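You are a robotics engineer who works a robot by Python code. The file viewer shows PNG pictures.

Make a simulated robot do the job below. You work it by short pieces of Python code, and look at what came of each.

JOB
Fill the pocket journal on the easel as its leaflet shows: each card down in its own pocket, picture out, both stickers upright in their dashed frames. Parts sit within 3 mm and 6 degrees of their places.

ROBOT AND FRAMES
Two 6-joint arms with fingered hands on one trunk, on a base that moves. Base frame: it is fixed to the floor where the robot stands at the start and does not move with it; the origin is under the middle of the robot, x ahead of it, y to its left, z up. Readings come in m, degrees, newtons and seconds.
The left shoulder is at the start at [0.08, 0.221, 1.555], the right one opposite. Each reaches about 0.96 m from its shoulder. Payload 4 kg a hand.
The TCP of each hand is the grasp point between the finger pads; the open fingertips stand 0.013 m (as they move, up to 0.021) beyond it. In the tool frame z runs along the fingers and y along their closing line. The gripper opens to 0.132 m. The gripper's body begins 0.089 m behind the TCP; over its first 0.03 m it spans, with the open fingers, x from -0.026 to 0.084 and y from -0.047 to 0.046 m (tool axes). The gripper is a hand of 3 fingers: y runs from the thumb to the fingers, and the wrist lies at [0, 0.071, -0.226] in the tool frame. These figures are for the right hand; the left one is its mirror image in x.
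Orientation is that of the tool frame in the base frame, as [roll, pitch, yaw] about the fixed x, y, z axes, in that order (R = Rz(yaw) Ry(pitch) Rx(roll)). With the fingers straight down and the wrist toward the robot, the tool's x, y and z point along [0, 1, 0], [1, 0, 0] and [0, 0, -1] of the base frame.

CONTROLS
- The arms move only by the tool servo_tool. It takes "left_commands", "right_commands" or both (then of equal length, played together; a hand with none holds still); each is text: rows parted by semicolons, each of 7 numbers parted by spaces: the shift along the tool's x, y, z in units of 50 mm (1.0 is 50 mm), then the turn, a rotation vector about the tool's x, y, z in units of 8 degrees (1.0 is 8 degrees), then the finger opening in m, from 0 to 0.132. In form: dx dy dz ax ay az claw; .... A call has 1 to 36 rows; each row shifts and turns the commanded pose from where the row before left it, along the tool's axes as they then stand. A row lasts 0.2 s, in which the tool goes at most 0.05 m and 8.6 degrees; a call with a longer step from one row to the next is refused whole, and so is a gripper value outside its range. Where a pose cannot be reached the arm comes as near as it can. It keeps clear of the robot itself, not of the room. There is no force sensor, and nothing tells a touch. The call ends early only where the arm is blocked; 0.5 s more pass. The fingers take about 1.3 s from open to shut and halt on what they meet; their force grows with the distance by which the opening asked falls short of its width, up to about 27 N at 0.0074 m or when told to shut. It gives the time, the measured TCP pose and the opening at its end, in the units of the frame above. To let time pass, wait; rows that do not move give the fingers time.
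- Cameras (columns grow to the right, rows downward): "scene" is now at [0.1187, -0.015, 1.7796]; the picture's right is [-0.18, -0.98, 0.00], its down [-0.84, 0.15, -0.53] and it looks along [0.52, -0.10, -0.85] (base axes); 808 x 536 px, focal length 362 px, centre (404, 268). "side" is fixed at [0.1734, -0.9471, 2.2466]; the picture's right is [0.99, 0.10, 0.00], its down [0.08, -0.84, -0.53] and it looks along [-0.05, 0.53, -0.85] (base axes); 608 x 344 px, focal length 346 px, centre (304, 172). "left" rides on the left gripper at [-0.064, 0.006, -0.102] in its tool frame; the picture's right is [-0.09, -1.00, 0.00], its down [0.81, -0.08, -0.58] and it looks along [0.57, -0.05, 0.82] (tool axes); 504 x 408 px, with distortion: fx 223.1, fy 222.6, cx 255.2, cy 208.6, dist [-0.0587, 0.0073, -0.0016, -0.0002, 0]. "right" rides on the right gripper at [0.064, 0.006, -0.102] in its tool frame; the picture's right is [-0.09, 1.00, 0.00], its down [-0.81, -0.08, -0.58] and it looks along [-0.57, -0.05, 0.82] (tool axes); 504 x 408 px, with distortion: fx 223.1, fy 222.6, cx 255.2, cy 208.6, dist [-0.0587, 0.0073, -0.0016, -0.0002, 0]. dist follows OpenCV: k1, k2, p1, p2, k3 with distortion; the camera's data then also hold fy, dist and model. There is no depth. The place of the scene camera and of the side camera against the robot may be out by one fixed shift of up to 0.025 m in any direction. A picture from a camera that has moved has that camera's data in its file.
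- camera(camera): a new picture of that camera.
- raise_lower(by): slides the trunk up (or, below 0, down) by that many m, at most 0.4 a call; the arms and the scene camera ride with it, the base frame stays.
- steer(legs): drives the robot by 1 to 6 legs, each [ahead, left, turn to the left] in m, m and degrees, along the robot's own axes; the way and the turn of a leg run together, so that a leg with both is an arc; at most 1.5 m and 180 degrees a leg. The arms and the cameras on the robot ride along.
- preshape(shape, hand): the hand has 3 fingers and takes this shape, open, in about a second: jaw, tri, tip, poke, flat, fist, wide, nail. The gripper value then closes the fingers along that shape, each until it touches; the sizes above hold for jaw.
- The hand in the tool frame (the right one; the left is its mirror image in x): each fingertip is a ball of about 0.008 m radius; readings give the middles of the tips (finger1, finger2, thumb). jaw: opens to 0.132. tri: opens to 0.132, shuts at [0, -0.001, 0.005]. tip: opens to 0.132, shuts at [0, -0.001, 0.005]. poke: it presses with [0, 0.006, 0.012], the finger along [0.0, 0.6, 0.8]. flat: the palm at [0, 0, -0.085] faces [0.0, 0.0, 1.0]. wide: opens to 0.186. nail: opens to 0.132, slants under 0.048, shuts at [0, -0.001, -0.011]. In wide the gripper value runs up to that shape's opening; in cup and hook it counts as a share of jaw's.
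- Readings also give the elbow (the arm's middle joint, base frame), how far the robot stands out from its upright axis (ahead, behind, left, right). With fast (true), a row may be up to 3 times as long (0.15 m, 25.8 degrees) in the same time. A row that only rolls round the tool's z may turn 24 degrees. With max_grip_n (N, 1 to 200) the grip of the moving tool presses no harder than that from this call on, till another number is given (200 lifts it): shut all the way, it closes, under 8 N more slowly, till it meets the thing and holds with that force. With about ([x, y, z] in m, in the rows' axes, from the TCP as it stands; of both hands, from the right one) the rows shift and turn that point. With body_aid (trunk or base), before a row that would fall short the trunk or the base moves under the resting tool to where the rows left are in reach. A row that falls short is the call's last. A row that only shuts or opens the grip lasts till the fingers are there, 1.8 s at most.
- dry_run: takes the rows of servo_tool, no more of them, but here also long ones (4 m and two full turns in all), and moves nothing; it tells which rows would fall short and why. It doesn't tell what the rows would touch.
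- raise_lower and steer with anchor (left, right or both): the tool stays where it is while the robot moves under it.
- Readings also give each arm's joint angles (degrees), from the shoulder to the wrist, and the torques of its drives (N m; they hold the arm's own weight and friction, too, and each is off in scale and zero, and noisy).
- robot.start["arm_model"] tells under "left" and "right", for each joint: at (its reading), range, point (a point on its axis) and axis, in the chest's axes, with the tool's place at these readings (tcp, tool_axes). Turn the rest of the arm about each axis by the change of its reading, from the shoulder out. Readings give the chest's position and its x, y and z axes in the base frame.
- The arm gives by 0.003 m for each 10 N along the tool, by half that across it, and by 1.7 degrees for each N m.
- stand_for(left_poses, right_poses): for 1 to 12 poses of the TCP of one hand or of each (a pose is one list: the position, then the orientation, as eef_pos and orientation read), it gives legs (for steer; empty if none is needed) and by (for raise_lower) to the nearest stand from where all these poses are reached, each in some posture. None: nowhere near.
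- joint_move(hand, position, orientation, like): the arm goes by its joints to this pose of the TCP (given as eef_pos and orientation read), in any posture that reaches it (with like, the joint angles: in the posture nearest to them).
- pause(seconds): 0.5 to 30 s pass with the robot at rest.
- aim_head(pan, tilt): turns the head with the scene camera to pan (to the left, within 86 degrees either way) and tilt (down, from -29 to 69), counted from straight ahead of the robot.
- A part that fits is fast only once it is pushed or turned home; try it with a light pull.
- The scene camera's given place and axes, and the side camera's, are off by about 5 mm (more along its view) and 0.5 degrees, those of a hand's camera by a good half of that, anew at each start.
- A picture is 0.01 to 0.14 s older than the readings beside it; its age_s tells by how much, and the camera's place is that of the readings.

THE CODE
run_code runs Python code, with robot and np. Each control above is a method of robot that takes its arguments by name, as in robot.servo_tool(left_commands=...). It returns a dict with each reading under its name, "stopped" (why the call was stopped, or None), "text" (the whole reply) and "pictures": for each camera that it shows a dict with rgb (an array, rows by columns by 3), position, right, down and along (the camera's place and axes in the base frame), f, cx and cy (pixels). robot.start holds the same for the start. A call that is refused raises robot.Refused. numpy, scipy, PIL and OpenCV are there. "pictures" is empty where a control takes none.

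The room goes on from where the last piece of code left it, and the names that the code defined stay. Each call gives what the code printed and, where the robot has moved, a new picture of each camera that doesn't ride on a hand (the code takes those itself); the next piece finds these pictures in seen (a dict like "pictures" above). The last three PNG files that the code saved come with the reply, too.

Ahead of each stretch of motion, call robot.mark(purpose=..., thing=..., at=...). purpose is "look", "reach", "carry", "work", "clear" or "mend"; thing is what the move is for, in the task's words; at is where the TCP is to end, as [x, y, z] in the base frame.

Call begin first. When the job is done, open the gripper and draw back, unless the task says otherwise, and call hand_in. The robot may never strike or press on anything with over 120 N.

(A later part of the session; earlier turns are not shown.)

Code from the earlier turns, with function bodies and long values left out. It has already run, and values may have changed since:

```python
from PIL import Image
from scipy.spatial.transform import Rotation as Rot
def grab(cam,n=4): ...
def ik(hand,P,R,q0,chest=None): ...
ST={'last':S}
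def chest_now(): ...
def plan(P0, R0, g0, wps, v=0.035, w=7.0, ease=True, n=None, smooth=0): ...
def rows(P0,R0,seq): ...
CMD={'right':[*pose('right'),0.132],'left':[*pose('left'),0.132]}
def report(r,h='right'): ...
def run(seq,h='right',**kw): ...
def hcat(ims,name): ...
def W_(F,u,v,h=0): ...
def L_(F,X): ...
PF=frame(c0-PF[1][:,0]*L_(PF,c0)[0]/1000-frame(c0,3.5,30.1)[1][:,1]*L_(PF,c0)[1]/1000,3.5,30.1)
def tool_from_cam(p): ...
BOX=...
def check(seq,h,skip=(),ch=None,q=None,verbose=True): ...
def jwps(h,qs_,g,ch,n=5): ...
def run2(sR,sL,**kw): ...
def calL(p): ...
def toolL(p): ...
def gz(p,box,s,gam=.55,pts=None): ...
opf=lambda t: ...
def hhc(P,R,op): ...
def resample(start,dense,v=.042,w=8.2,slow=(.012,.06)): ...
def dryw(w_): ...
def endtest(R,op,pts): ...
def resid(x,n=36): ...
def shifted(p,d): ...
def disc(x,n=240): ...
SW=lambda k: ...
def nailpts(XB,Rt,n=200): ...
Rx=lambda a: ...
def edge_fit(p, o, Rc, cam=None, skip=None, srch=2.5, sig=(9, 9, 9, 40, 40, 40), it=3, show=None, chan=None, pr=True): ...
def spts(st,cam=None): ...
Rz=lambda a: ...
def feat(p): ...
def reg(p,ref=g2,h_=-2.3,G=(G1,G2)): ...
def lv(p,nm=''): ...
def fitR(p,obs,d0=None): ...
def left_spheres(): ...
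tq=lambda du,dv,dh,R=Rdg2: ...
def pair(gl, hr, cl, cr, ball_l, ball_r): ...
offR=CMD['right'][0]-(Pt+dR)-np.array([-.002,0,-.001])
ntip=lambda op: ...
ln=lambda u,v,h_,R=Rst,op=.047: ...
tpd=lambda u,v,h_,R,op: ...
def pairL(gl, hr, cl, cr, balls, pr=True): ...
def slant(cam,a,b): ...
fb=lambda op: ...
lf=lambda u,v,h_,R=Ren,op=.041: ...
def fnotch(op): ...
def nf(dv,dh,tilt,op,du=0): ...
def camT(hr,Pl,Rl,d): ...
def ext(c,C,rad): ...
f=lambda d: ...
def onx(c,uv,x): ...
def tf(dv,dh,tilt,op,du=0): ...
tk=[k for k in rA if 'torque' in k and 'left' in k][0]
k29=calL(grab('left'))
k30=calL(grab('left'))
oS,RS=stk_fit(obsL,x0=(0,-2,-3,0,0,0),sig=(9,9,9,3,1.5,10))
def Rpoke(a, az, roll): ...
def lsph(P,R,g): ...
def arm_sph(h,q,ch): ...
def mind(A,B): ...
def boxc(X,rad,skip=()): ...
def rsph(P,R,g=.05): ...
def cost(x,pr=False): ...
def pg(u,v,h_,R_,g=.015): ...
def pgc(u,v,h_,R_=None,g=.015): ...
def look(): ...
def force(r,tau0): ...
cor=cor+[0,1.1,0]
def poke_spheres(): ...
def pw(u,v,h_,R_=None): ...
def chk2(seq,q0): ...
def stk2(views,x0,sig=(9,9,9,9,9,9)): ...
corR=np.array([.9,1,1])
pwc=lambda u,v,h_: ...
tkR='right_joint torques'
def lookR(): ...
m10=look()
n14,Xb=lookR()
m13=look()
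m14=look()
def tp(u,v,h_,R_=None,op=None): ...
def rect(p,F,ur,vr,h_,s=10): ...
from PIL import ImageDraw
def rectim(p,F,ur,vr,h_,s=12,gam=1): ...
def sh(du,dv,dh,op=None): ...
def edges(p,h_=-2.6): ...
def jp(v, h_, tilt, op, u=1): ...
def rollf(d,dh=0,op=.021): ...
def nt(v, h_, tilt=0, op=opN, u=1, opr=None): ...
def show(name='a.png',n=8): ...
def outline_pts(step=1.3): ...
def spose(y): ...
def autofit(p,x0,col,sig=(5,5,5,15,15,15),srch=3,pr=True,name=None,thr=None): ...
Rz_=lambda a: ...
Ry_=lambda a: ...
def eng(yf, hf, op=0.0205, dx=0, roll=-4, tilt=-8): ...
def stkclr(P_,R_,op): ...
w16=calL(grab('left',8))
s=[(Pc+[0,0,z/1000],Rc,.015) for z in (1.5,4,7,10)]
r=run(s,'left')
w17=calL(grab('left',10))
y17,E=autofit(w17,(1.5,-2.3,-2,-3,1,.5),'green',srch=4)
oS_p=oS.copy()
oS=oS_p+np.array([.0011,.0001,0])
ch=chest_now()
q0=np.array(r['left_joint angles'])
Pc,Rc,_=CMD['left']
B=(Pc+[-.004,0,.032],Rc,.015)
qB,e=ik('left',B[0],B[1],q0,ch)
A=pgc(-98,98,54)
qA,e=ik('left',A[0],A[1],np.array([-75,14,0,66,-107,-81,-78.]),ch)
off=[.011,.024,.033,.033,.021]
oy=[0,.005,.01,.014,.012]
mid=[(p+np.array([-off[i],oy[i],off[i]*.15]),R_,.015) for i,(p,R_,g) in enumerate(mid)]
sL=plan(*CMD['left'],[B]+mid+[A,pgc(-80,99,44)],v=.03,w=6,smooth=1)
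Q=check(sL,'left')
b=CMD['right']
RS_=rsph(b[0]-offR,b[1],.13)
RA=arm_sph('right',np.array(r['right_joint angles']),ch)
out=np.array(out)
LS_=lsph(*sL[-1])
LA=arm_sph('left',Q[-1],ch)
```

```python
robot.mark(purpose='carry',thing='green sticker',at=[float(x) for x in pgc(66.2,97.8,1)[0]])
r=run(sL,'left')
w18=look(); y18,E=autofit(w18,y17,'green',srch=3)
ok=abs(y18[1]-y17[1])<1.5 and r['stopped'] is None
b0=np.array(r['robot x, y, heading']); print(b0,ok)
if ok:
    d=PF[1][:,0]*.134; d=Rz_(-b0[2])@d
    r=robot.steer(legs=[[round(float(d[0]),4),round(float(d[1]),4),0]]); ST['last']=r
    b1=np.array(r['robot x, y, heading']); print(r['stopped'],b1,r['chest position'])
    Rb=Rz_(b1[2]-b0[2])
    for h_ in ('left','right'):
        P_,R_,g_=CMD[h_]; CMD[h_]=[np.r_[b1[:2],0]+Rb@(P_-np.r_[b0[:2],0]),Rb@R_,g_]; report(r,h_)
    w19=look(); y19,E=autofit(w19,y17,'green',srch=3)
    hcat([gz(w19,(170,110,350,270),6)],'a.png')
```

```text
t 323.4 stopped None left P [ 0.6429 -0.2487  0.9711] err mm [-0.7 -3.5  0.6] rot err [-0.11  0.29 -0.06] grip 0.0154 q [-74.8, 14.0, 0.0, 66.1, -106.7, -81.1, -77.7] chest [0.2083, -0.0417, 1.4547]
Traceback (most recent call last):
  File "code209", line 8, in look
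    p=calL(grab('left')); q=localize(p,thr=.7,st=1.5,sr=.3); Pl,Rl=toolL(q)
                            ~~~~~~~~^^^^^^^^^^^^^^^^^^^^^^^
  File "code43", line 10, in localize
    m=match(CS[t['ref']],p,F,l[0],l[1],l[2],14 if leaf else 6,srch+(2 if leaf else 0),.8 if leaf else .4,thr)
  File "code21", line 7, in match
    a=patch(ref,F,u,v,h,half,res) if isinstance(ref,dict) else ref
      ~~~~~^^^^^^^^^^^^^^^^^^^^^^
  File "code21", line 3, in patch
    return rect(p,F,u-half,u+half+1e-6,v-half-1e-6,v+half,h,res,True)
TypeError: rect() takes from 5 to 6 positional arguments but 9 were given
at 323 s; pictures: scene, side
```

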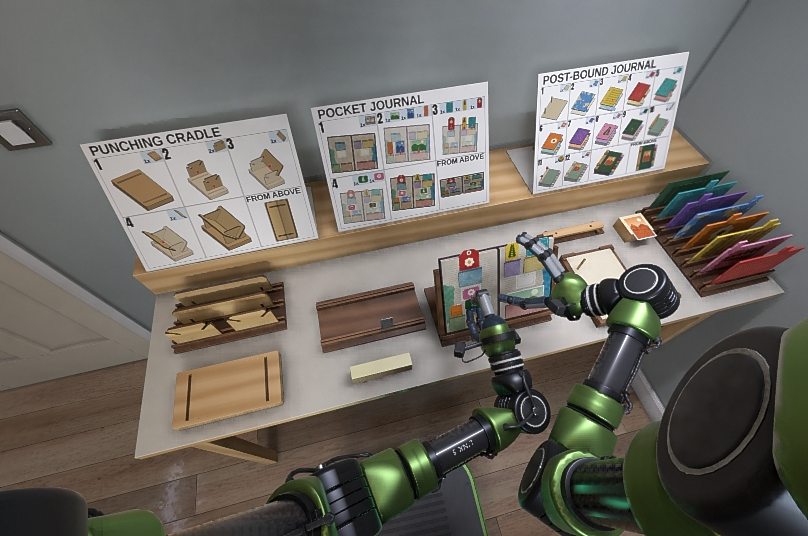

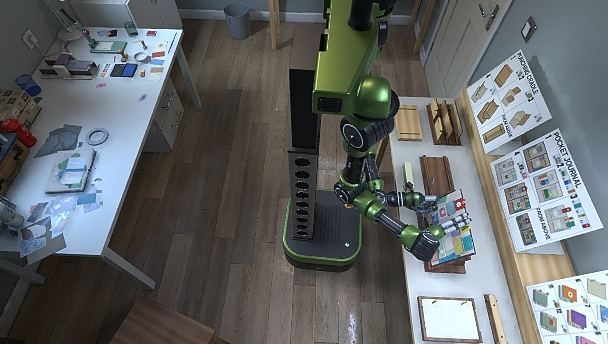

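```python
import linecache,re,ast
defs={}
for fn in sorted([k for k in linecache.cache if str(k).startswith('code')],key=lambda k:int(re.sub(r'\D','',k) or 0)):
    src=''.join(linecache.getlines(fn))
    try: tr=ast.parse(src)
    except Exception: continue
    for nd in tr.body:
        if isinstance(nd,ast.FunctionDef): defs.setdefault(nd.name,[]).append((fn,ast.get_source_segment(src,nd)))
print({k:[x[0] for x in v] for k,v in defs.items() if len(v)>1 and int(v[-1][0][4:])>215})
print([x[0] for x in defs['rect']]); print(defs['rect'][-2][1])
```

```text
{'rect': ['code10', 'code242'], 'show': ['code48', 'code256'], 'tp': ['code177', 'code239'], 'poke_spheres': ['code203', 'code219']}
['code10', 'code242']
at 323 s; pictures: none, as the robot has not moved
```

```python
exec(defs['rect'][-1][1].replace('def rect(','def rect2(')); exec(defs['rect'][0][1])
exec(defs['rectim'][-1][1].replace('=rect(','=rect2(')); exec(defs['edges'][-1][1].replace('=rect(','=rect2('))
w18=look(); y18,E=autofit(w18,y17,'green',srch=3)
ok=abs(y18[1]-y17[1])<1.5 and r['stopped'] is None
b0=np.array(r['robot x, y, heading']); print(b0,ok)
if ok:
    d=PF[1][:,0]*.134; d=Rz_(-b0[2])@d
    r=robot.steer(legs=[[round(float(d[0]),4),round(float(d[1]),4),0]]); ST['last']=r
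    b1=np.array(r['robot x, y, heading']); print(r['stopped'],b1,r['chest position'])
    Rb=Rz_(b1[2]-b0[2])
    for h_ in ('left','right'):
        P_,R_,g_=CMD[h_]; CMD[h_]=[np.r_[b1[:2],0]+Rb@(P_-np.r_[b0[:2],0]),Rb@R_,g_]; report(r,h_)
    w19=look(); y19,E=autofit(w19,y17,'green',srch=3)
    hcat([gz(w19,(170,110,350,270),6)],'a.png')
```

```text
loc n 66 [-0.97  1.1   0.56 -0.18 -0.21 -0.16] sd [0.08 0.09 0.11] med 0.13
grip point in PF [-78.97 100.16  45.78] rot [2.21 0.01 0.19]
fit [ 2.43 -2.27 -0.66 -1.62  2.62 -0.05] sd [1.1 0.1 1.8 0.9 1.7 0.6] n 41 med 0.11 far [  2.4 -16.3  -0.3] near [ 2.4 11.7 -1.1]
[ 0.2046 -0.0402  0.3   ] True
None [ 0.2161 -0.1712  0.    ] [0.2162, -0.174, 1.4547]
t 325.6 stopped None left P [ 0.6506 -0.378   0.9703] err mm [-3.4  0.5 -0.2] rot err [-0.21  0.28  0.24] grip 0.0147 q [-74.8, 13.9, 0.0, 66.2, -106.7, -81.1, -77.7] chest [0.2162, -0.174, 1.4547]
t 325.6 stopped None right P [ 0.6795 -0.4645  1.0345] err mm [-0.7 -0.2 -0.1] rot err [0.21 0.25 0.15] grip 0.1302 q [43.7, -6.4, 0.0, 113.0, 47.6, -114.0, -51.7] chest [0.2162, -0.174, 1.4547]
loc n 27 [-0.37  1.57  0.53 -0.16 -0.05 -0.16] sd [0.12 0.22 0.18] med 0.19
grip point in PF [51.77 99.92 45.71] rot [2.1  0.19 0.25]
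fit [ 2.15 -2.8  -1.5  -2.84  1.66 -0.22] sd [0.3 0.1 0.5 1.  0.6 0.5] n 39 med 0.12 far [  2.1 -16.8  -0.8] near [ 2.2 11.2 -2.2]
at 326 s; pictures: scene, side, a.png
```

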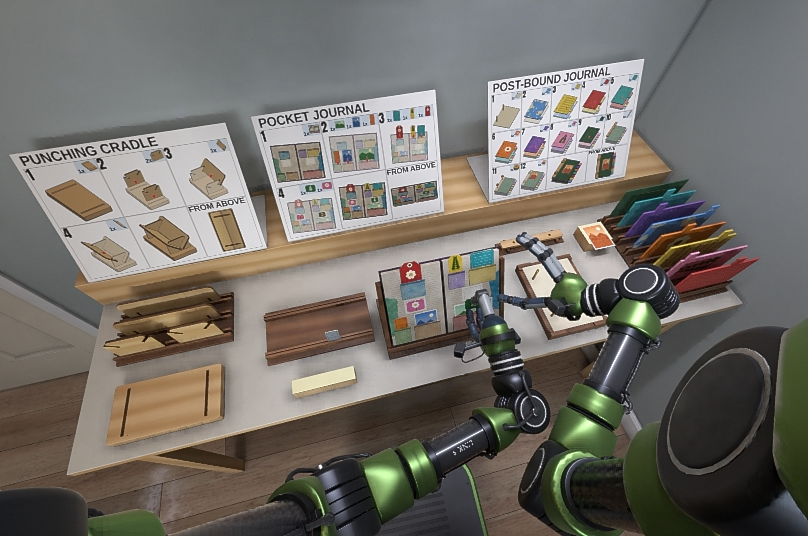

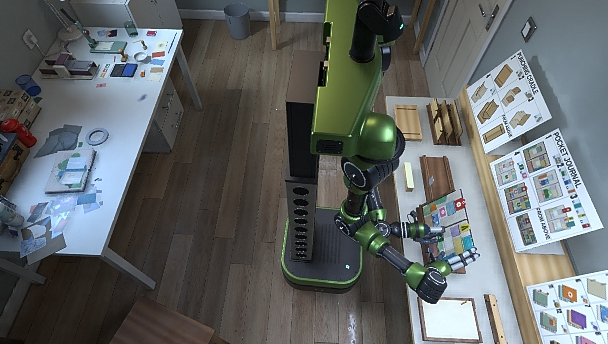

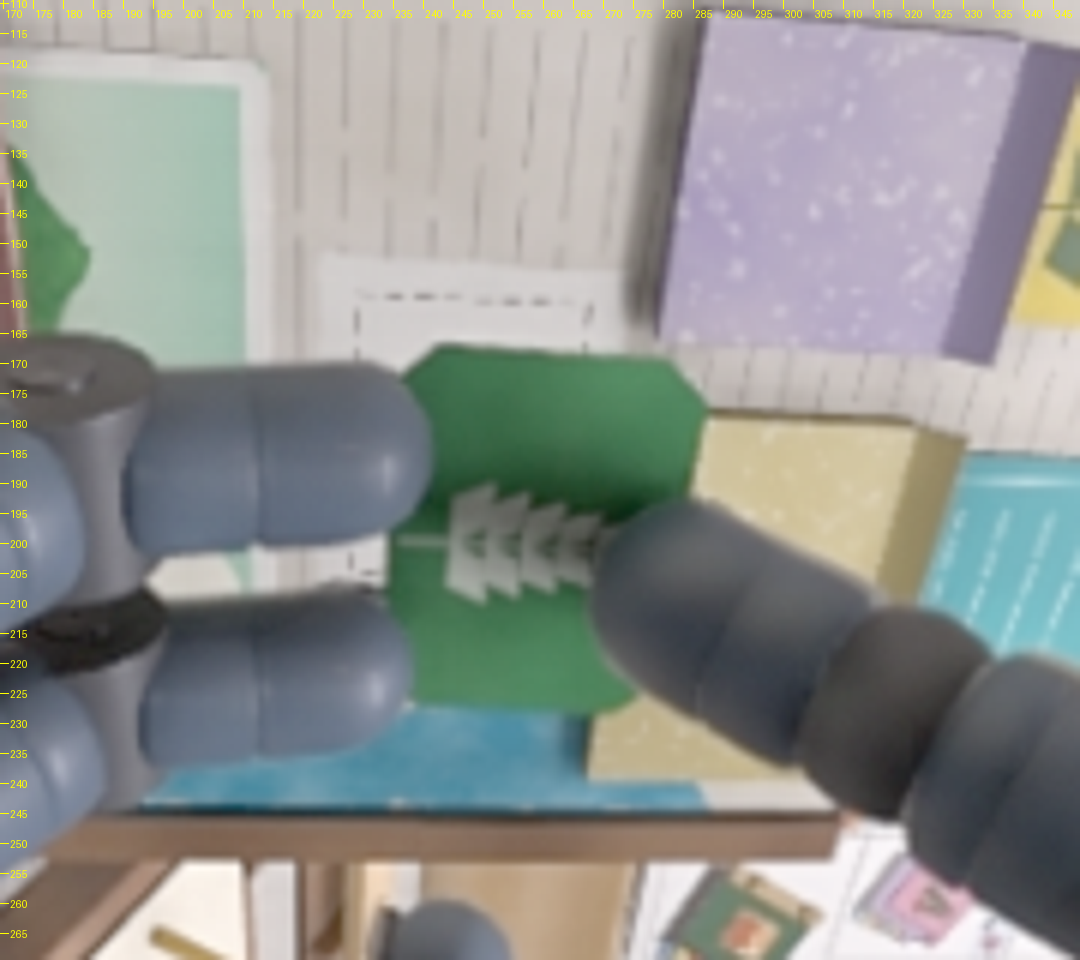

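```python
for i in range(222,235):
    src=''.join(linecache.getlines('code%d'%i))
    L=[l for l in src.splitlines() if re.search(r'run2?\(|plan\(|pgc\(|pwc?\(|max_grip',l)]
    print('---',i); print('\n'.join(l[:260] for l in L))
print(cor,corR,oS,RS.round(3))
```

```text
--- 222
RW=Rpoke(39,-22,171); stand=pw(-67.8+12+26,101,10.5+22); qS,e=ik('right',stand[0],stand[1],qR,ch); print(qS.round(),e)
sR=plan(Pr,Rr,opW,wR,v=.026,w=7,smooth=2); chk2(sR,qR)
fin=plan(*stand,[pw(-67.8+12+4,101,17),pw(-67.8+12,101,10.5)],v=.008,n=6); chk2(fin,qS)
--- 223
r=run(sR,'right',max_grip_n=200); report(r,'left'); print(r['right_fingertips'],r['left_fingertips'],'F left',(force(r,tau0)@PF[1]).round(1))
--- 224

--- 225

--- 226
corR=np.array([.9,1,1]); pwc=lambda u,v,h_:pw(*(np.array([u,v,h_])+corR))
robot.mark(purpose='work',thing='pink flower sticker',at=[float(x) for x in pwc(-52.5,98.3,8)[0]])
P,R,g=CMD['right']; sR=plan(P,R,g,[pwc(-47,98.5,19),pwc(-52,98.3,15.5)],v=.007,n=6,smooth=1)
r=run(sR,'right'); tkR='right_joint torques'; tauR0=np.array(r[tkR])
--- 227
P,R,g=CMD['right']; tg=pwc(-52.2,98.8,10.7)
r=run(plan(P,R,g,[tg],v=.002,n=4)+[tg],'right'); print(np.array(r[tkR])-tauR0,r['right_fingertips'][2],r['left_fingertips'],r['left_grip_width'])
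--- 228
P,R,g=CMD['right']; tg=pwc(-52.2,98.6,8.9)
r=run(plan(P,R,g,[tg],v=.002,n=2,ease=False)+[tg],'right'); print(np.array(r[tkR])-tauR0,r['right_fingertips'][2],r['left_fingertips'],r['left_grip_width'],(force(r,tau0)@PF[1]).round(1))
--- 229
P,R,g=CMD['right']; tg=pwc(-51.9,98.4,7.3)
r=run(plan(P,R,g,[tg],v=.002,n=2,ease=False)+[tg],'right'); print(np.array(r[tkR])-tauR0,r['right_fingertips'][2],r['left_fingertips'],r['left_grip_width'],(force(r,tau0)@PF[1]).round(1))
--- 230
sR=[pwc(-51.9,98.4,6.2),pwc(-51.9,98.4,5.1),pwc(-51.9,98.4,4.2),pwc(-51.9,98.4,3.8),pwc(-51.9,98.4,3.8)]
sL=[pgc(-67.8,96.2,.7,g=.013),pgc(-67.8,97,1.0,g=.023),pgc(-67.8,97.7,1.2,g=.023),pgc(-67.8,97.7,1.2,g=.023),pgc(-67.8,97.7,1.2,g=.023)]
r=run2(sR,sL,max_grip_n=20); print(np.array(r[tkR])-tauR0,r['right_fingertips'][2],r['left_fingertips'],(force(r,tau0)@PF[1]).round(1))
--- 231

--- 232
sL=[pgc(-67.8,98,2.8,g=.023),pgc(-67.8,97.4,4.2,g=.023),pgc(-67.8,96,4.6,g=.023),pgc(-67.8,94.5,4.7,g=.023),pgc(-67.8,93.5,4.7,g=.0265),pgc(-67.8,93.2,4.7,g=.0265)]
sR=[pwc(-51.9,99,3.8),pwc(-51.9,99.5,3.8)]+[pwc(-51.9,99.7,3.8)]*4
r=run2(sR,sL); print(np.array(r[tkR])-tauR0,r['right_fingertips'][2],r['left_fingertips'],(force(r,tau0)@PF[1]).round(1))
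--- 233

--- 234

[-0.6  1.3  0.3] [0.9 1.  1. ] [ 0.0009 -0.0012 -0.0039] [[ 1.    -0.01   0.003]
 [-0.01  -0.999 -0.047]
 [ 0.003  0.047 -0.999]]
at 326 s; pictures: none, as the robot has not moved
```

```python
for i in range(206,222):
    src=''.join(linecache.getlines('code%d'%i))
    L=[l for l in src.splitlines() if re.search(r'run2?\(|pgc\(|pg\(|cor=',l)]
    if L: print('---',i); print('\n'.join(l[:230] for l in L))
ims=[]
for k in ['m10','m11','m12','m13','m14','m15']:
    p=globals()[k]; Pl,Rl=toolL(p); print(k,L_(PF,Pl+Rl@oS_p).round(2))
    I=gz(p,(195,140,315,240),4); ImageDraw.Draw(I).text((200,20),k,fill='red'); ims.append(I)
o=Image.new('RGB',(1440,800))
for i,I in enumerate(ims): o.paste(I,((i%3)*480,(i//3)*400))
o.save('a.png')
rectim(w19,PF,(20,130),(55,140),0,s=10).save('b.png')
```

```text
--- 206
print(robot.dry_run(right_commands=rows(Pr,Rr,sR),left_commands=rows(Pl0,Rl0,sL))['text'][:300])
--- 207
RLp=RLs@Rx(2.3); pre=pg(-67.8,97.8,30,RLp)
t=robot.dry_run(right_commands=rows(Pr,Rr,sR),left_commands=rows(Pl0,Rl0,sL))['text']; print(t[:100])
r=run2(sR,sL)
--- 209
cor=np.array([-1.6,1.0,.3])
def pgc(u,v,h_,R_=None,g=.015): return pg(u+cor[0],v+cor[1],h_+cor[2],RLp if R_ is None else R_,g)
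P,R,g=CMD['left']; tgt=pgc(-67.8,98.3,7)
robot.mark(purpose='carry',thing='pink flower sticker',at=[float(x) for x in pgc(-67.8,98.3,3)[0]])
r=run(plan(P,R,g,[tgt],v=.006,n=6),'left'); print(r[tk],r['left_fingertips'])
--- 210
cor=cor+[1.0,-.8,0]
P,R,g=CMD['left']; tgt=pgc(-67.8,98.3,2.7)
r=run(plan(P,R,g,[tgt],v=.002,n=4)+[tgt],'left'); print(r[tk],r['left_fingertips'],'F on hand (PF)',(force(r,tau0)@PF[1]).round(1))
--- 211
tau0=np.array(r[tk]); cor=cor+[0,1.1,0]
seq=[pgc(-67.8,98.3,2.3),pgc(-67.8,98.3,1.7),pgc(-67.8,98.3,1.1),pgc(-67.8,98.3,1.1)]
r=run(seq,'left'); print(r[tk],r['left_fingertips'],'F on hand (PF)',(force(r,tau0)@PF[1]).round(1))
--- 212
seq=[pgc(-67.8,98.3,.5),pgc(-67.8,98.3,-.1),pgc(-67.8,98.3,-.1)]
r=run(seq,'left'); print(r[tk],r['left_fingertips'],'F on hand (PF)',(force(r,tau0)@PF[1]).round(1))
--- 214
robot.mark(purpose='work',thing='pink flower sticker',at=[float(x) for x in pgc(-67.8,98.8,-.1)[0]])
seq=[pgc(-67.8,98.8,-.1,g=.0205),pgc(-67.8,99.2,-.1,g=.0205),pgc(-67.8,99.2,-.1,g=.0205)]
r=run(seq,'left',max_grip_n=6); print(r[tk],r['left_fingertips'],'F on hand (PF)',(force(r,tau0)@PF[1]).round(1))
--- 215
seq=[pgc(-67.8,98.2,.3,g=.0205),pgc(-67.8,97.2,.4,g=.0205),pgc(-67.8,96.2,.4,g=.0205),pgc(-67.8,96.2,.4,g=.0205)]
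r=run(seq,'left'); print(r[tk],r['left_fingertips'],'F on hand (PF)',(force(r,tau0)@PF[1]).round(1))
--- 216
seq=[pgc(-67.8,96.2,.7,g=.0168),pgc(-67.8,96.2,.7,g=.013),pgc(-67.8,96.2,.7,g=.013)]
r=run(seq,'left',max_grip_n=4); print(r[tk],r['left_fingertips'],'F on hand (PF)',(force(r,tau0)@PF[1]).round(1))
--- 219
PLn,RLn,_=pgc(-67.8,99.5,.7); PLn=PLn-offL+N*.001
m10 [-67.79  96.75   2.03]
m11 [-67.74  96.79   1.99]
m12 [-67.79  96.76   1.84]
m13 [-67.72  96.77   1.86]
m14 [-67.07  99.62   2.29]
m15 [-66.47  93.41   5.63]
at 326 s; pictures: a.png, b.png
```

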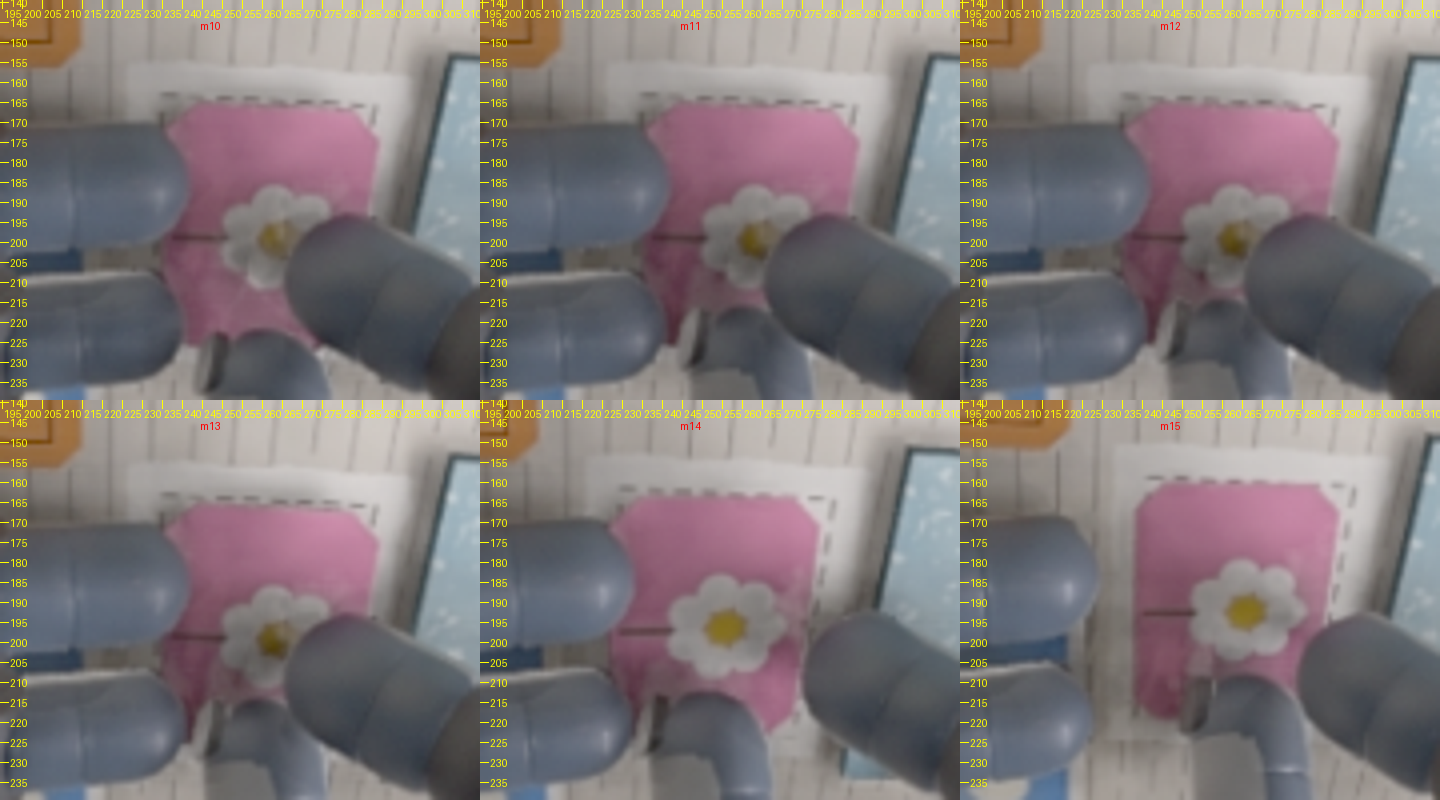

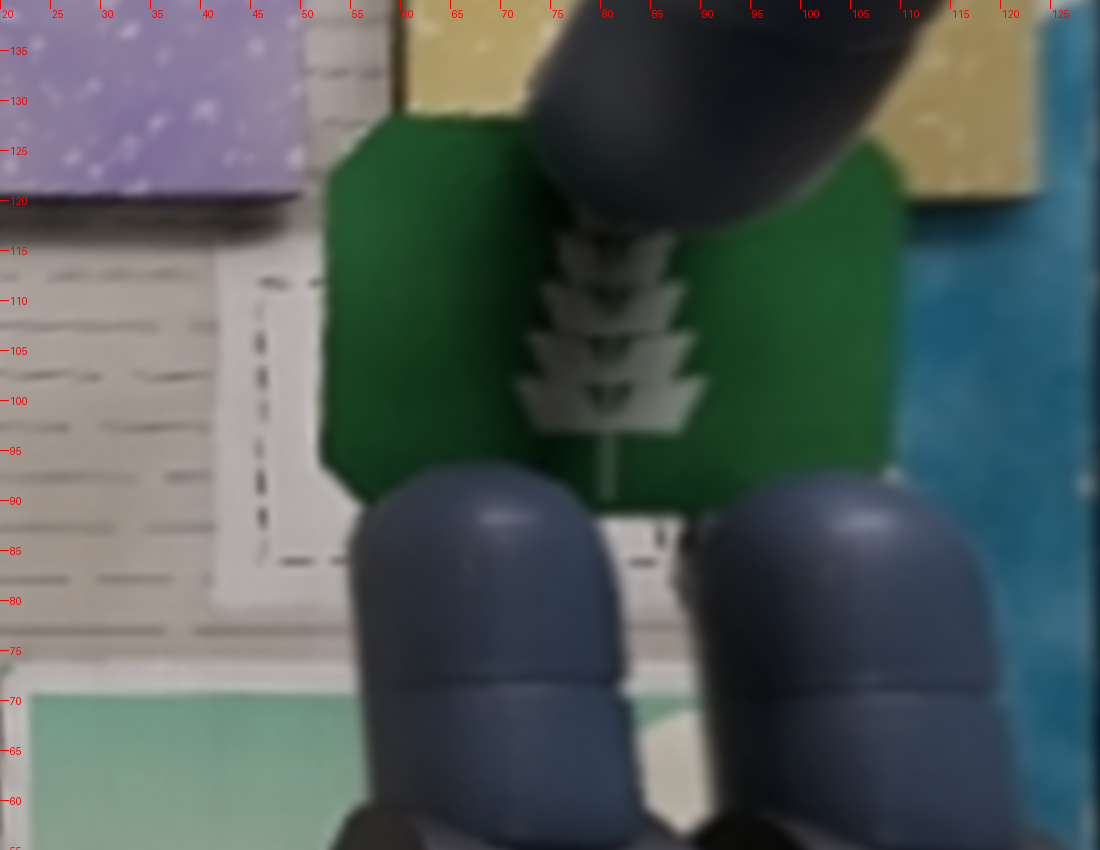

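```python
CMD['left']=list(pgc(50.74,98.76,43.93)); CMD['right']=list(pwc(116.74,94.76,41.93))
report(r,'left'); report(r,'right')
n20,X=lookR()
ch=chest_now()
sL=plan(*CMD['left'],[pgc(62,97.6,24),pgc(65.3,97,11),pgc(65.5,96.8,6)],v=.008,n=8,smooth=1)
sR=plan(*CMD['right'],[pwc(104,99,33),pwc(90,99.5,25)],n=8,smooth=1)
QL=check(sL,'left'); QR=check(sR,'right'); out=[]
for i,(a,b) in enumerate(zip(sL,sR)):
    LS_=lsph(*a); RS_=rsph(b[0]-offR,b[1],.13); LA=arm_sph('left',QL[i],ch); RA=arm_sph('right',QR[i],ch)
    out.append((mind(LS_,RS_)[0],mind(LS_,RA)[0],mind(LA,RA)[0],boxc(*LS_)[0],boxc(*RS_)[0]))
out=np.array(out); print(out.T.round())
t=robot.dry_run(left_commands=rows(*CMD['left'][:2],sL),right_commands=rows(*CMD['right'][:2],sR))['text']; print(t[:100])
if t.startswith('every') and out[:,:3].min()>6 and np.abs(L_(PF,X)-[116.7,94.8,42]).max()<4:
    robot.mark(purpose='carry',thing='green sticker',at=[float(x) for x in pgc(66.1,97,1)[0]])
    r=run2(sR,sL); tau0=np.array(r[tk]); tauR0=np.array(r[tkR])
    w20=look(); y20,E=autofit(w20,y17,'green',srch=3); n21,X=lookR()
    hcat([gz(w20,(195,135,315,255),6),rectim(w20,PF,(35,100),(70,130),0,s=12,gam=.6)],'a.png')
```

```text
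t 325.6 stopped None left P [ 0.6506 -0.378   0.9703] err mm [-0.9 -2.3  0. ] rot err [-0.21  0.28 -0.06] grip 0.0147 q [-74.8, 13.9, 0.0, 66.2, -106.7, -81.1, -77.7] chest [0.2162, -0.174, 1.4547]
t 325.6 stopped None right P [ 0.6795 -0.4645  1.0345] err mm [ 1.3 -3.2  0.2] rot err [ 0.21  0.25 -0.15] grip 0.1302 q [43.7, -6.4, 0.0, 113.0, 47.6, -114.0, -51.7] chest [0.2162, -0.174, 1.4547]
loc n 86 [-0.12 -1.21  1.14  0.07 -0.04  0.1 ] sd [0.1  0.12 0.13] med 0.13
right thumb in PF [116.1  95.8  42.7]
left 8 rows; clearance (-11.8, 'jtop', 8, 'row', 7) ik err 0.0 q min [ -74.   14.   54. -109.  -80.  -77.] max [ -71.   19.   65. -107.  -79.  -70.]
right 8 rows; clearance (17.8, 'page', 0, 'row', 7) ik err 0.0 q min [  37.   -8.  113.   47. -113.  -51.] max [  42.   -7.  113.   47. -109.  -48.]
[[38. 33. 27. 21. 16. 13. 11. 11.]
 [19. 21. 23. 25. 28. 32. 35. 37.]
 [27. 29. 31. 33. 36. 40. 43. 45.]
 [34. 30. 25. 19. 13.  8.  3.  1.]
 [23. 24. 26. 25. 22. 20. 18. 17.]]
every row is in reach
left fingertips at the last pose, as now bent (base frame): [[0.666, -0.381, 0
t 327.6 stopped None right P [ 0.696  -0.4377  1.0297] err mm [ 2.5 -4.1 -0.2] rot err [0.23 0.04 0.06] grip 0.1302 q [38.5, -7.4, 0.0, 113.3, 47.2, -109.7, -48.7] chest [0.217, -0.173, 1.455]
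t 327.6 stopped None left P [ 0.6828 -0.3917  0.9496] err mm [-1.4 -3.2  0. ] rot err [-0.11  0.29 -0.06] grip 0.0147 q [-71.5, 19.5, 0.0, 54.4, -108.6, -79.9, -70.7] chest [0.217, -0.173, 1.455]
loc n 13 [-0.29  0.66  0.09  0.02 -0.22  0.29] sd [0.11 0.48 0.35] med 0.11
grip point in PF [66.72 97.34  6.65] rot [2.32 0.64 0.27]
fit [ 1.29 -2.63 -2.81 -1.72  0.32 -0.04] sd [0.3 0.1 0.5 0.7 0.5 0.5] n 52 med 0.12 far [  1.3 -16.6  -2.4] near [ 1.3 11.4 -3.2]
loc n 60 [ 0.97 -0.07 -0.45  0.06  0.11  0.05] sd [0.13 0.15 0.18] med 0.12
right thumb in PF [ 91.3 100.1  25.7]
at 328 s; pictures: scene, side, a.png
```

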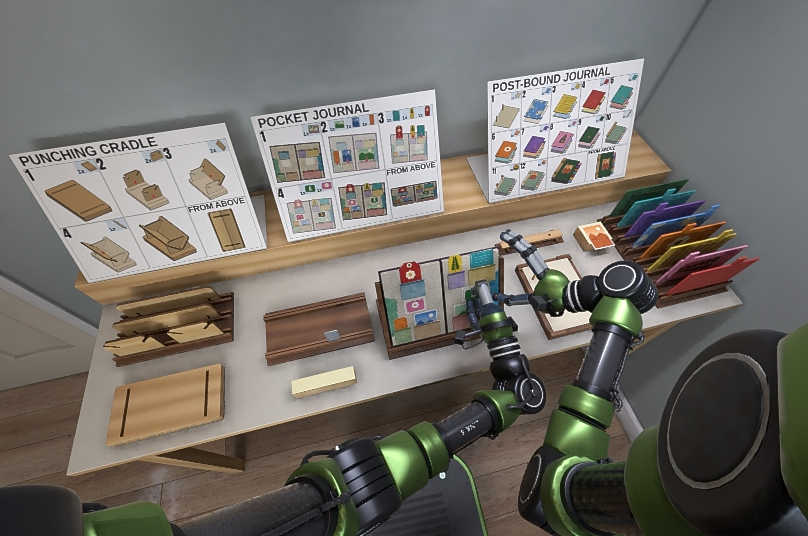

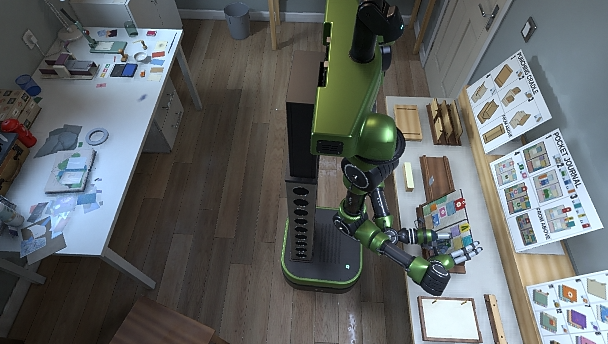

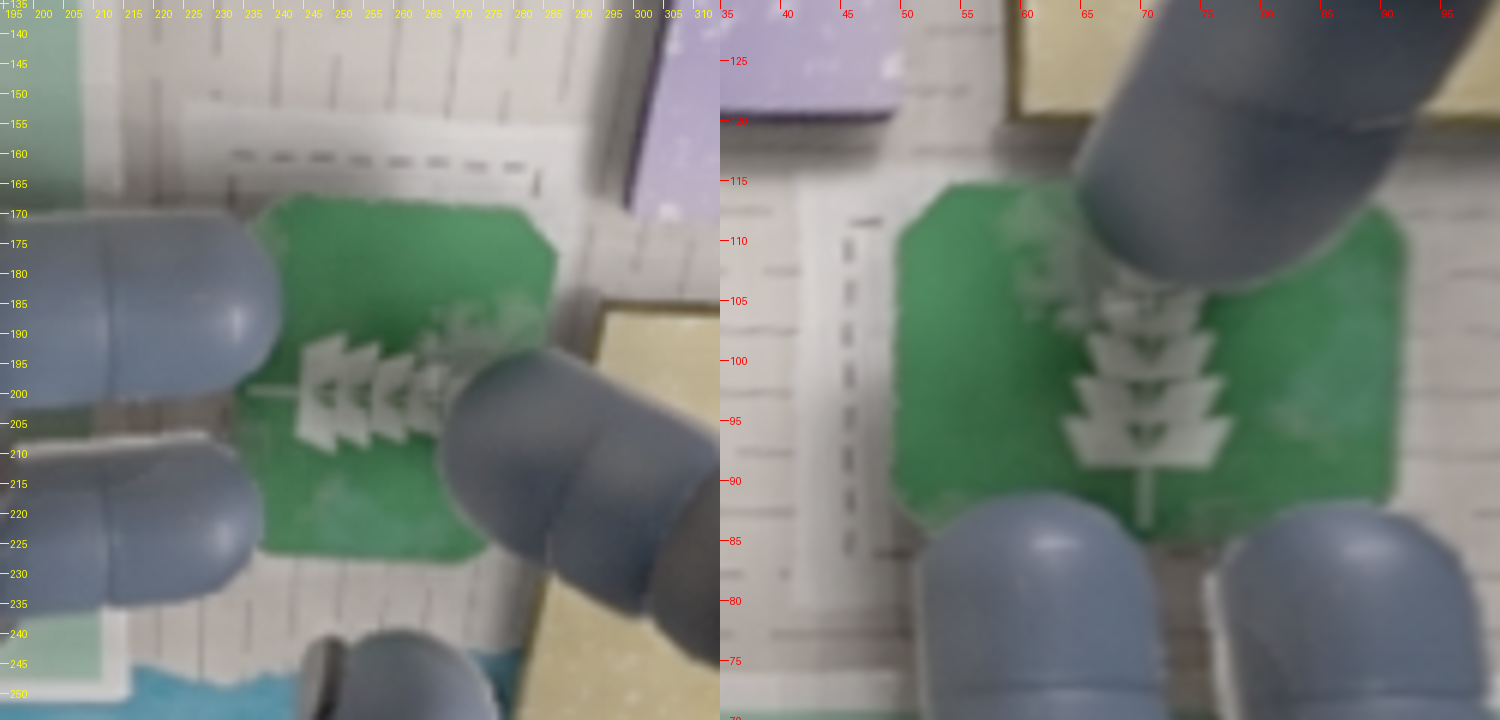

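```python
sL=plan(*CMD['left'],[pgc(64.8,96.9,3),pgc(64.6,97,1.3)],n=5)+[pgc(64.6,97,1.3)]
sR=plan(*CMD['right'],[pwc(85.5,98.6,19),pwc(81.3,98.3,15)],n=6,smooth=1)
print([mind(lsph(*a),rsph(b[0]-offR,b[1],.13))[0] for a,b in zip(sL,sR)])
robot.mark(purpose='carry',thing='green sticker',at=[float(x) for x in sL[-1][0]])
r=run2(sR,sL); print('F left',(force(r,tau0)@PF[1]).round(1),r['left_fingertips'])
w21=look(); y21,E=autofit(w21,y20,'green',srch=3); n22,X=lookR()
hcat([gz(w21,(195,135,315,255),6),gz(m10,(195,135,315,255),6)],'a.png')
```

```text
[np.float64(10.0), np.float64(8.8), np.float64(7.4), np.float64(6.0), np.float64(4.6), np.float64(3.7)]
t 329.4 stopped None right P [ 0.703  -0.4283  1.0241] err mm [ 2.  -3.9  0.2] rot err [0.23 0.04 0.06] grip 0.1302 q [36.2, -7.6, 0.0, 112.5, 46.9, -107.4, -47.9] chest [0.217, -0.173, 1.455]
t 329.4 stopped None left P [ 0.6877 -0.3902  0.9469] err mm [-0.6 -2.8 -0.5] rot err [-0.11  0.29  0.04] grip 0.0147 q [-70.9, 19.7, 0.0, 53.7, -108.9, -79.5, -70.1] chest [0.217, -0.173, 1.455]
F left [ 0.7  0.6 -1.5] [[-0.0129, 0.0148, -0.011], [0.0124, 0.016, -0.0117], [0.0001, -0.0158, -0.0117]]
loc n 11 [-0.6   0.99 -0.29  0.03 -0.02  0.15] sd [0.11 0.43 0.29] med 0.23
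grip point in PF [65.81 98.03  2.2 ] rot [2.1  0.46 0.19]
fit [ 1.39 -2.59 -2.53 -1.95  0.32  0.04] sd [0.3 0.1 0.5 0.9 0.7 0.5] n 36 med 0.13 far [  1.4 -16.6  -2.1] near [ 1.4 11.4 -3. ]
loc n 59 [-0.36 -0.11  0.79  0.03 -0.01 -0.03] sd [0.1  0.12 0.13] med 0.09
right thumb in PF [80.8 99.3 15.6]
at 329 s; pictures: scene, side, a.png
```

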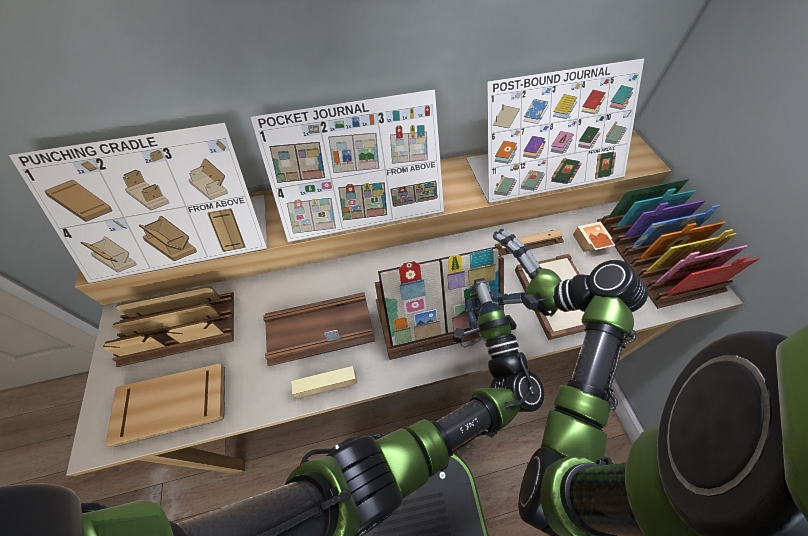

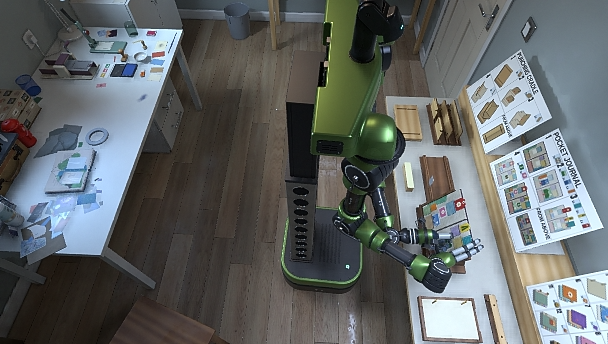

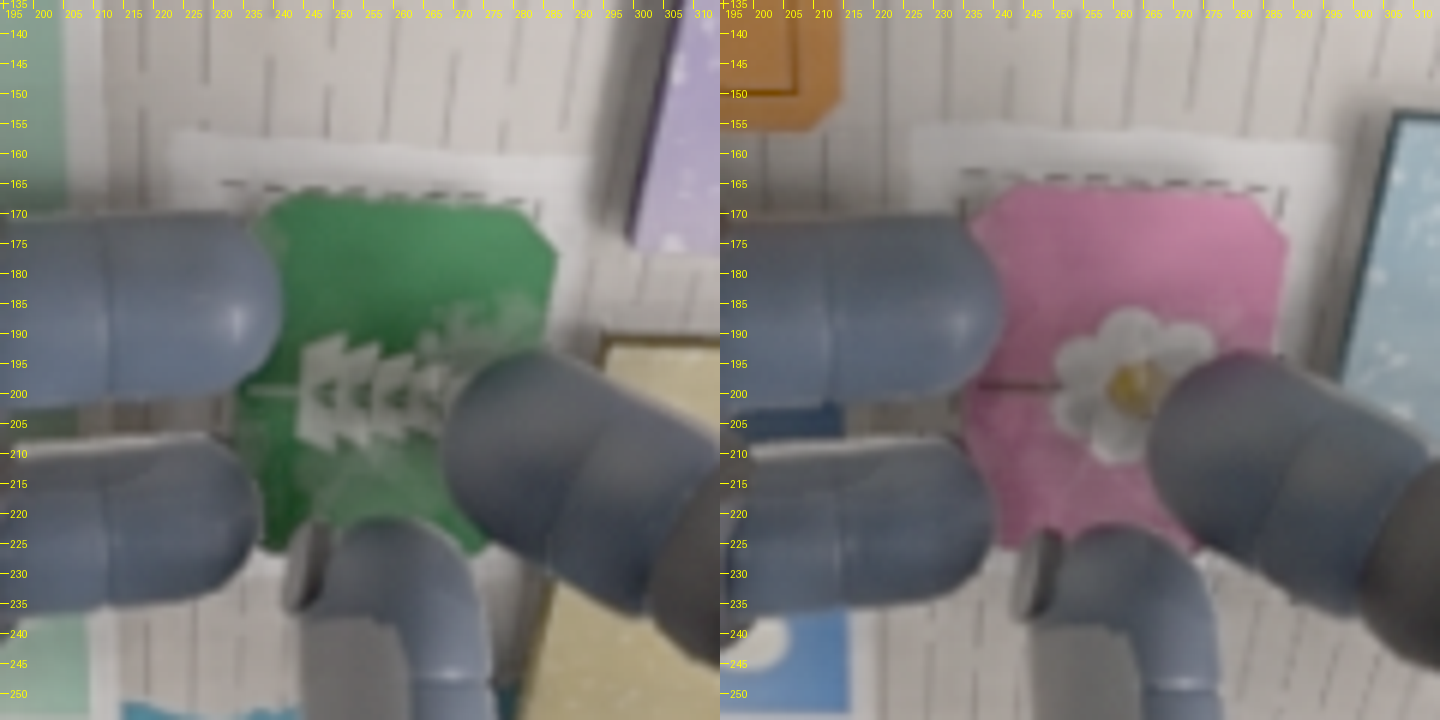

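```python
sR=[pwc(81.7,98.8,13),pwc(81.9,99.2,11),pwc(81.9,99.2,9.3),pwc(82,99.2,8),pwc(82,99.2,7.2),pwc(82,99.2,7.2)]
sL=[pgc(64.6,97,1.0)]+[pgc(64.6,96.9,.8)]*5
robot.mark(purpose='work',thing='green sticker',at=[float(x) for x in sR[-1][0]])
r=run2(sR,sL); print('F left',(force(r,tau0)@PF[1]).round(1),r['left_fingertips'],(np.array(r[tkR])-tauR0).round(2),r['right_fingertips'][2])
w22=look(); y22,E=autofit(w22,y20,'green',srch=3); n23,X=lookR()
print('pink then:',end=' '); Pt,Rt_=tool_from_cam(n14); print(L_(PF,Pt+Rt_@np.array([0,-.0743,.0042])).round(1))
hcat([gz(w22,(195,135,315,255),6),gz(m13,(195,135,315,255),6)],'a.png')
```

```text
t 330.8 stopped None right P [ 0.7077 -0.4262  1.0222] err mm [-0.5 -1.5  1.4] rot err [0.32 0.43 0.1 ] grip 0.13 q [35.6, -6.7, 0.0, 111.3, 46.7, -107.1, -47.6] chest [0.2165, -0.1729, 1.455]
t 330.8 stopped None left P [ 0.6879 -0.3901  0.9467] err mm [-0.8 -2.7 -0.3] rot err [-0.11  0.29  0.04] grip 0.0149 q [-70.8, 19.8, 0.0, 53.6, -108.9, -79.5, -70.0] chest [0.2165, -0.1729, 1.455]
F left [ 0.2  0.1 -2.3] [[-0.0129, 0.0148, -0.011], [0.0117, 0.0156, -0.0111], [0.0003, -0.0173, -0.0118]] [-0.34  1.36  0.39 -0.25 -0.47  0.48  0.22] [0.0001, -0.0736, 0.0038]
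loc n 11 [-0.59  0.96 -0.3   0.03 -0.02  0.15] sd [0.11 0.42 0.28] med 0.23
grip point in PF [65.66 98.    1.89] rot [2.08 0.52 0.18]
fit [ 2.16 -2.51 -1.5  -1.63 -0.39  1.34] sd [0.3 0.1 0.6 1.3 0.9 0.7] n 32 med 0.11 far [  2.5 -16.5  -1.1] near [ 1.8 11.5 -1.9]
loc n 58 [ 0.16 -1.17  0.17 -0.02  0.05  0.08] sd [0.12 0.11 0.14] med 0.12
right thumb in PF [81.5 99.7  9.9]
pink then: [-53.3  98.4   9.8]
at 331 s; pictures: scene, side, a.png
```

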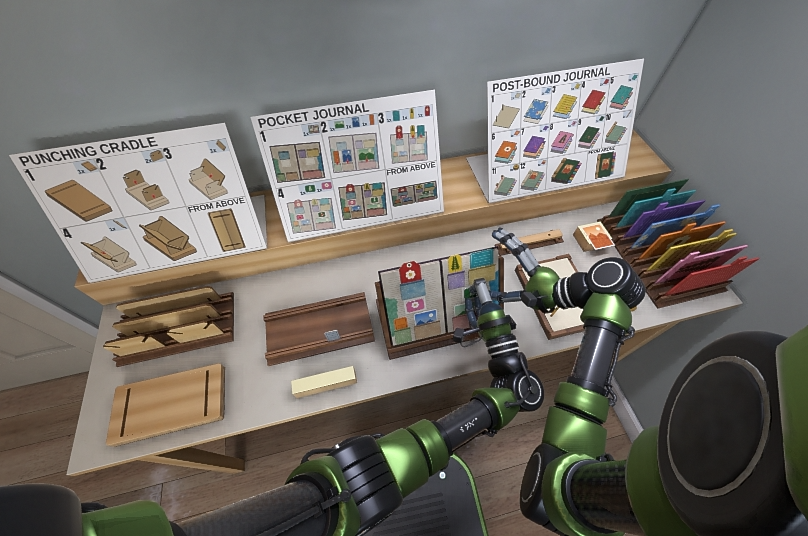

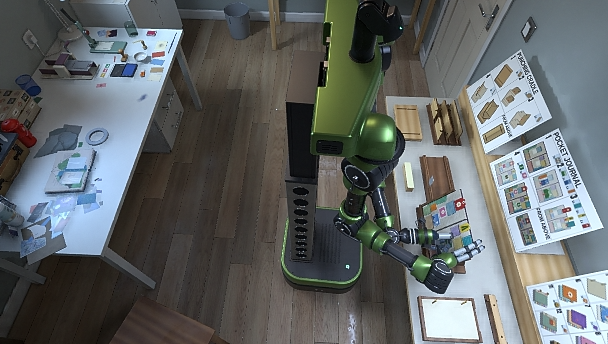

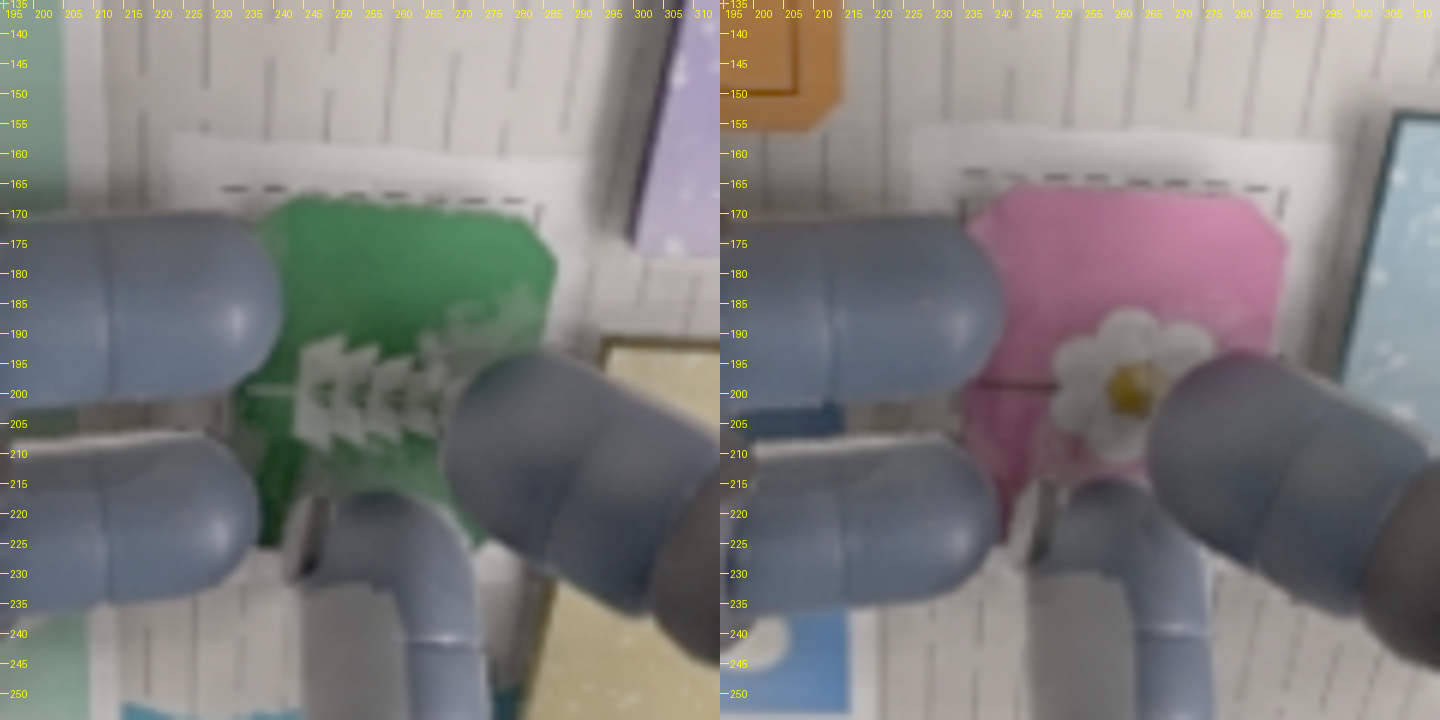

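```python
sR=[pwc(82,99.2,6.2),pwc(82,99.2,5.1),pwc(82,99.2,4.2),pwc(82,99.2,3.8),pwc(82,99.2,3.8)]
sL=[pgc(64.6,96.9,.8,g=.015),pgc(64.6,97.4,1.1,g=.023),pgc(64.6,97.8,1.3,g=.023),pgc(64.6,97.8,1.3,g=.023),pgc(64.6,97.8,1.3,g=.023)]
robot.mark(purpose='work',thing='green sticker',at=[float(x) for x in sR[-1][0]])
r=run2(sR,sL,max_grip_n=20); print('F left',(force(r,tau0)@PF[1]).round(1),r['left_fingertips'],(np.array(r[tkR])-tauR0).round(2),r['right_fingertips'][2])
w23=look(); y23,E=autofit(w23,y20+[0,2,1,0,0,0],'green',srch=5); n24,X=lookR()
Pl,Rl=toolL(w23); o_,R_=spose(y23); print('sticker in PF',L_(PF,Pl+Rl@o_).round(2),np.degrees(Rot.from_matrix(PF[1].T@Rl@R_).as_rotvec()).round(1))
hcat([gz(w23,(195,135,315,255),6),gz(m14,(195,135,315,255),6)],'a.png')
```

```text
t 332.1 stopped None right P [ 0.7093 -0.4282  1.0196] err mm [-1.9 -3.7  0.6] rot err [0.48 1.09 0.42] grip 0.1301 q [35.4, -6.2, 0.0, 110.7, 46.5, -107.5, -47.3] chest [0.2155, -0.1742, 1.4553]
t 332.1 stopped None left P [ 0.687  -0.3908  0.9492] err mm [-1.7 -3.4  1.1] rot err [-0.1   0.19  0.24] grip 0.0226 q [-70.8, 19.9, 0.0, 53.6, -108.9, -79.4, -70.1] chest [0.2155, -0.1742, 1.4553]
F left [ 0.9  2.5 -2.4] [[-0.0118, 0.0204, -0.0112], [0.0112, 0.0192, -0.0104], [0.001, -0.0207, -0.0119]] [-0.07  2.07  0.07 -0.4  -0.46  1.41  0.23] [-0.0004, -0.0759, 0.0037]
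loc n 11 [-0.65  0.58 -0.71  0.06  0.03  0.34] sd [0.11 0.43 0.29] med 0.14
grip point in PF [66.12 99.08  2.04] rot [2.05 0.79 0.31]
fit [ 2.11  1.32 -0.46 -6.45 -0.6   2.65] sd [0.3 0.1 0.6 1.1 0.8 0.3] n 48 med 0.18 far [  2.7 -12.6   1.1] near [ 1.5 15.2 -2. ]
loc n 53 [ 0.51 -0.8   0.26  0.1   0.04  0.12] sd [0.13 0.13 0.16] med 0.1
right thumb in PF [82.  99.   8.9]
sticker in PF [67.24 96.79 -1.56] [-1.7  1.3 -2.9]
at 332 s; pictures: scene, side, a.png
```

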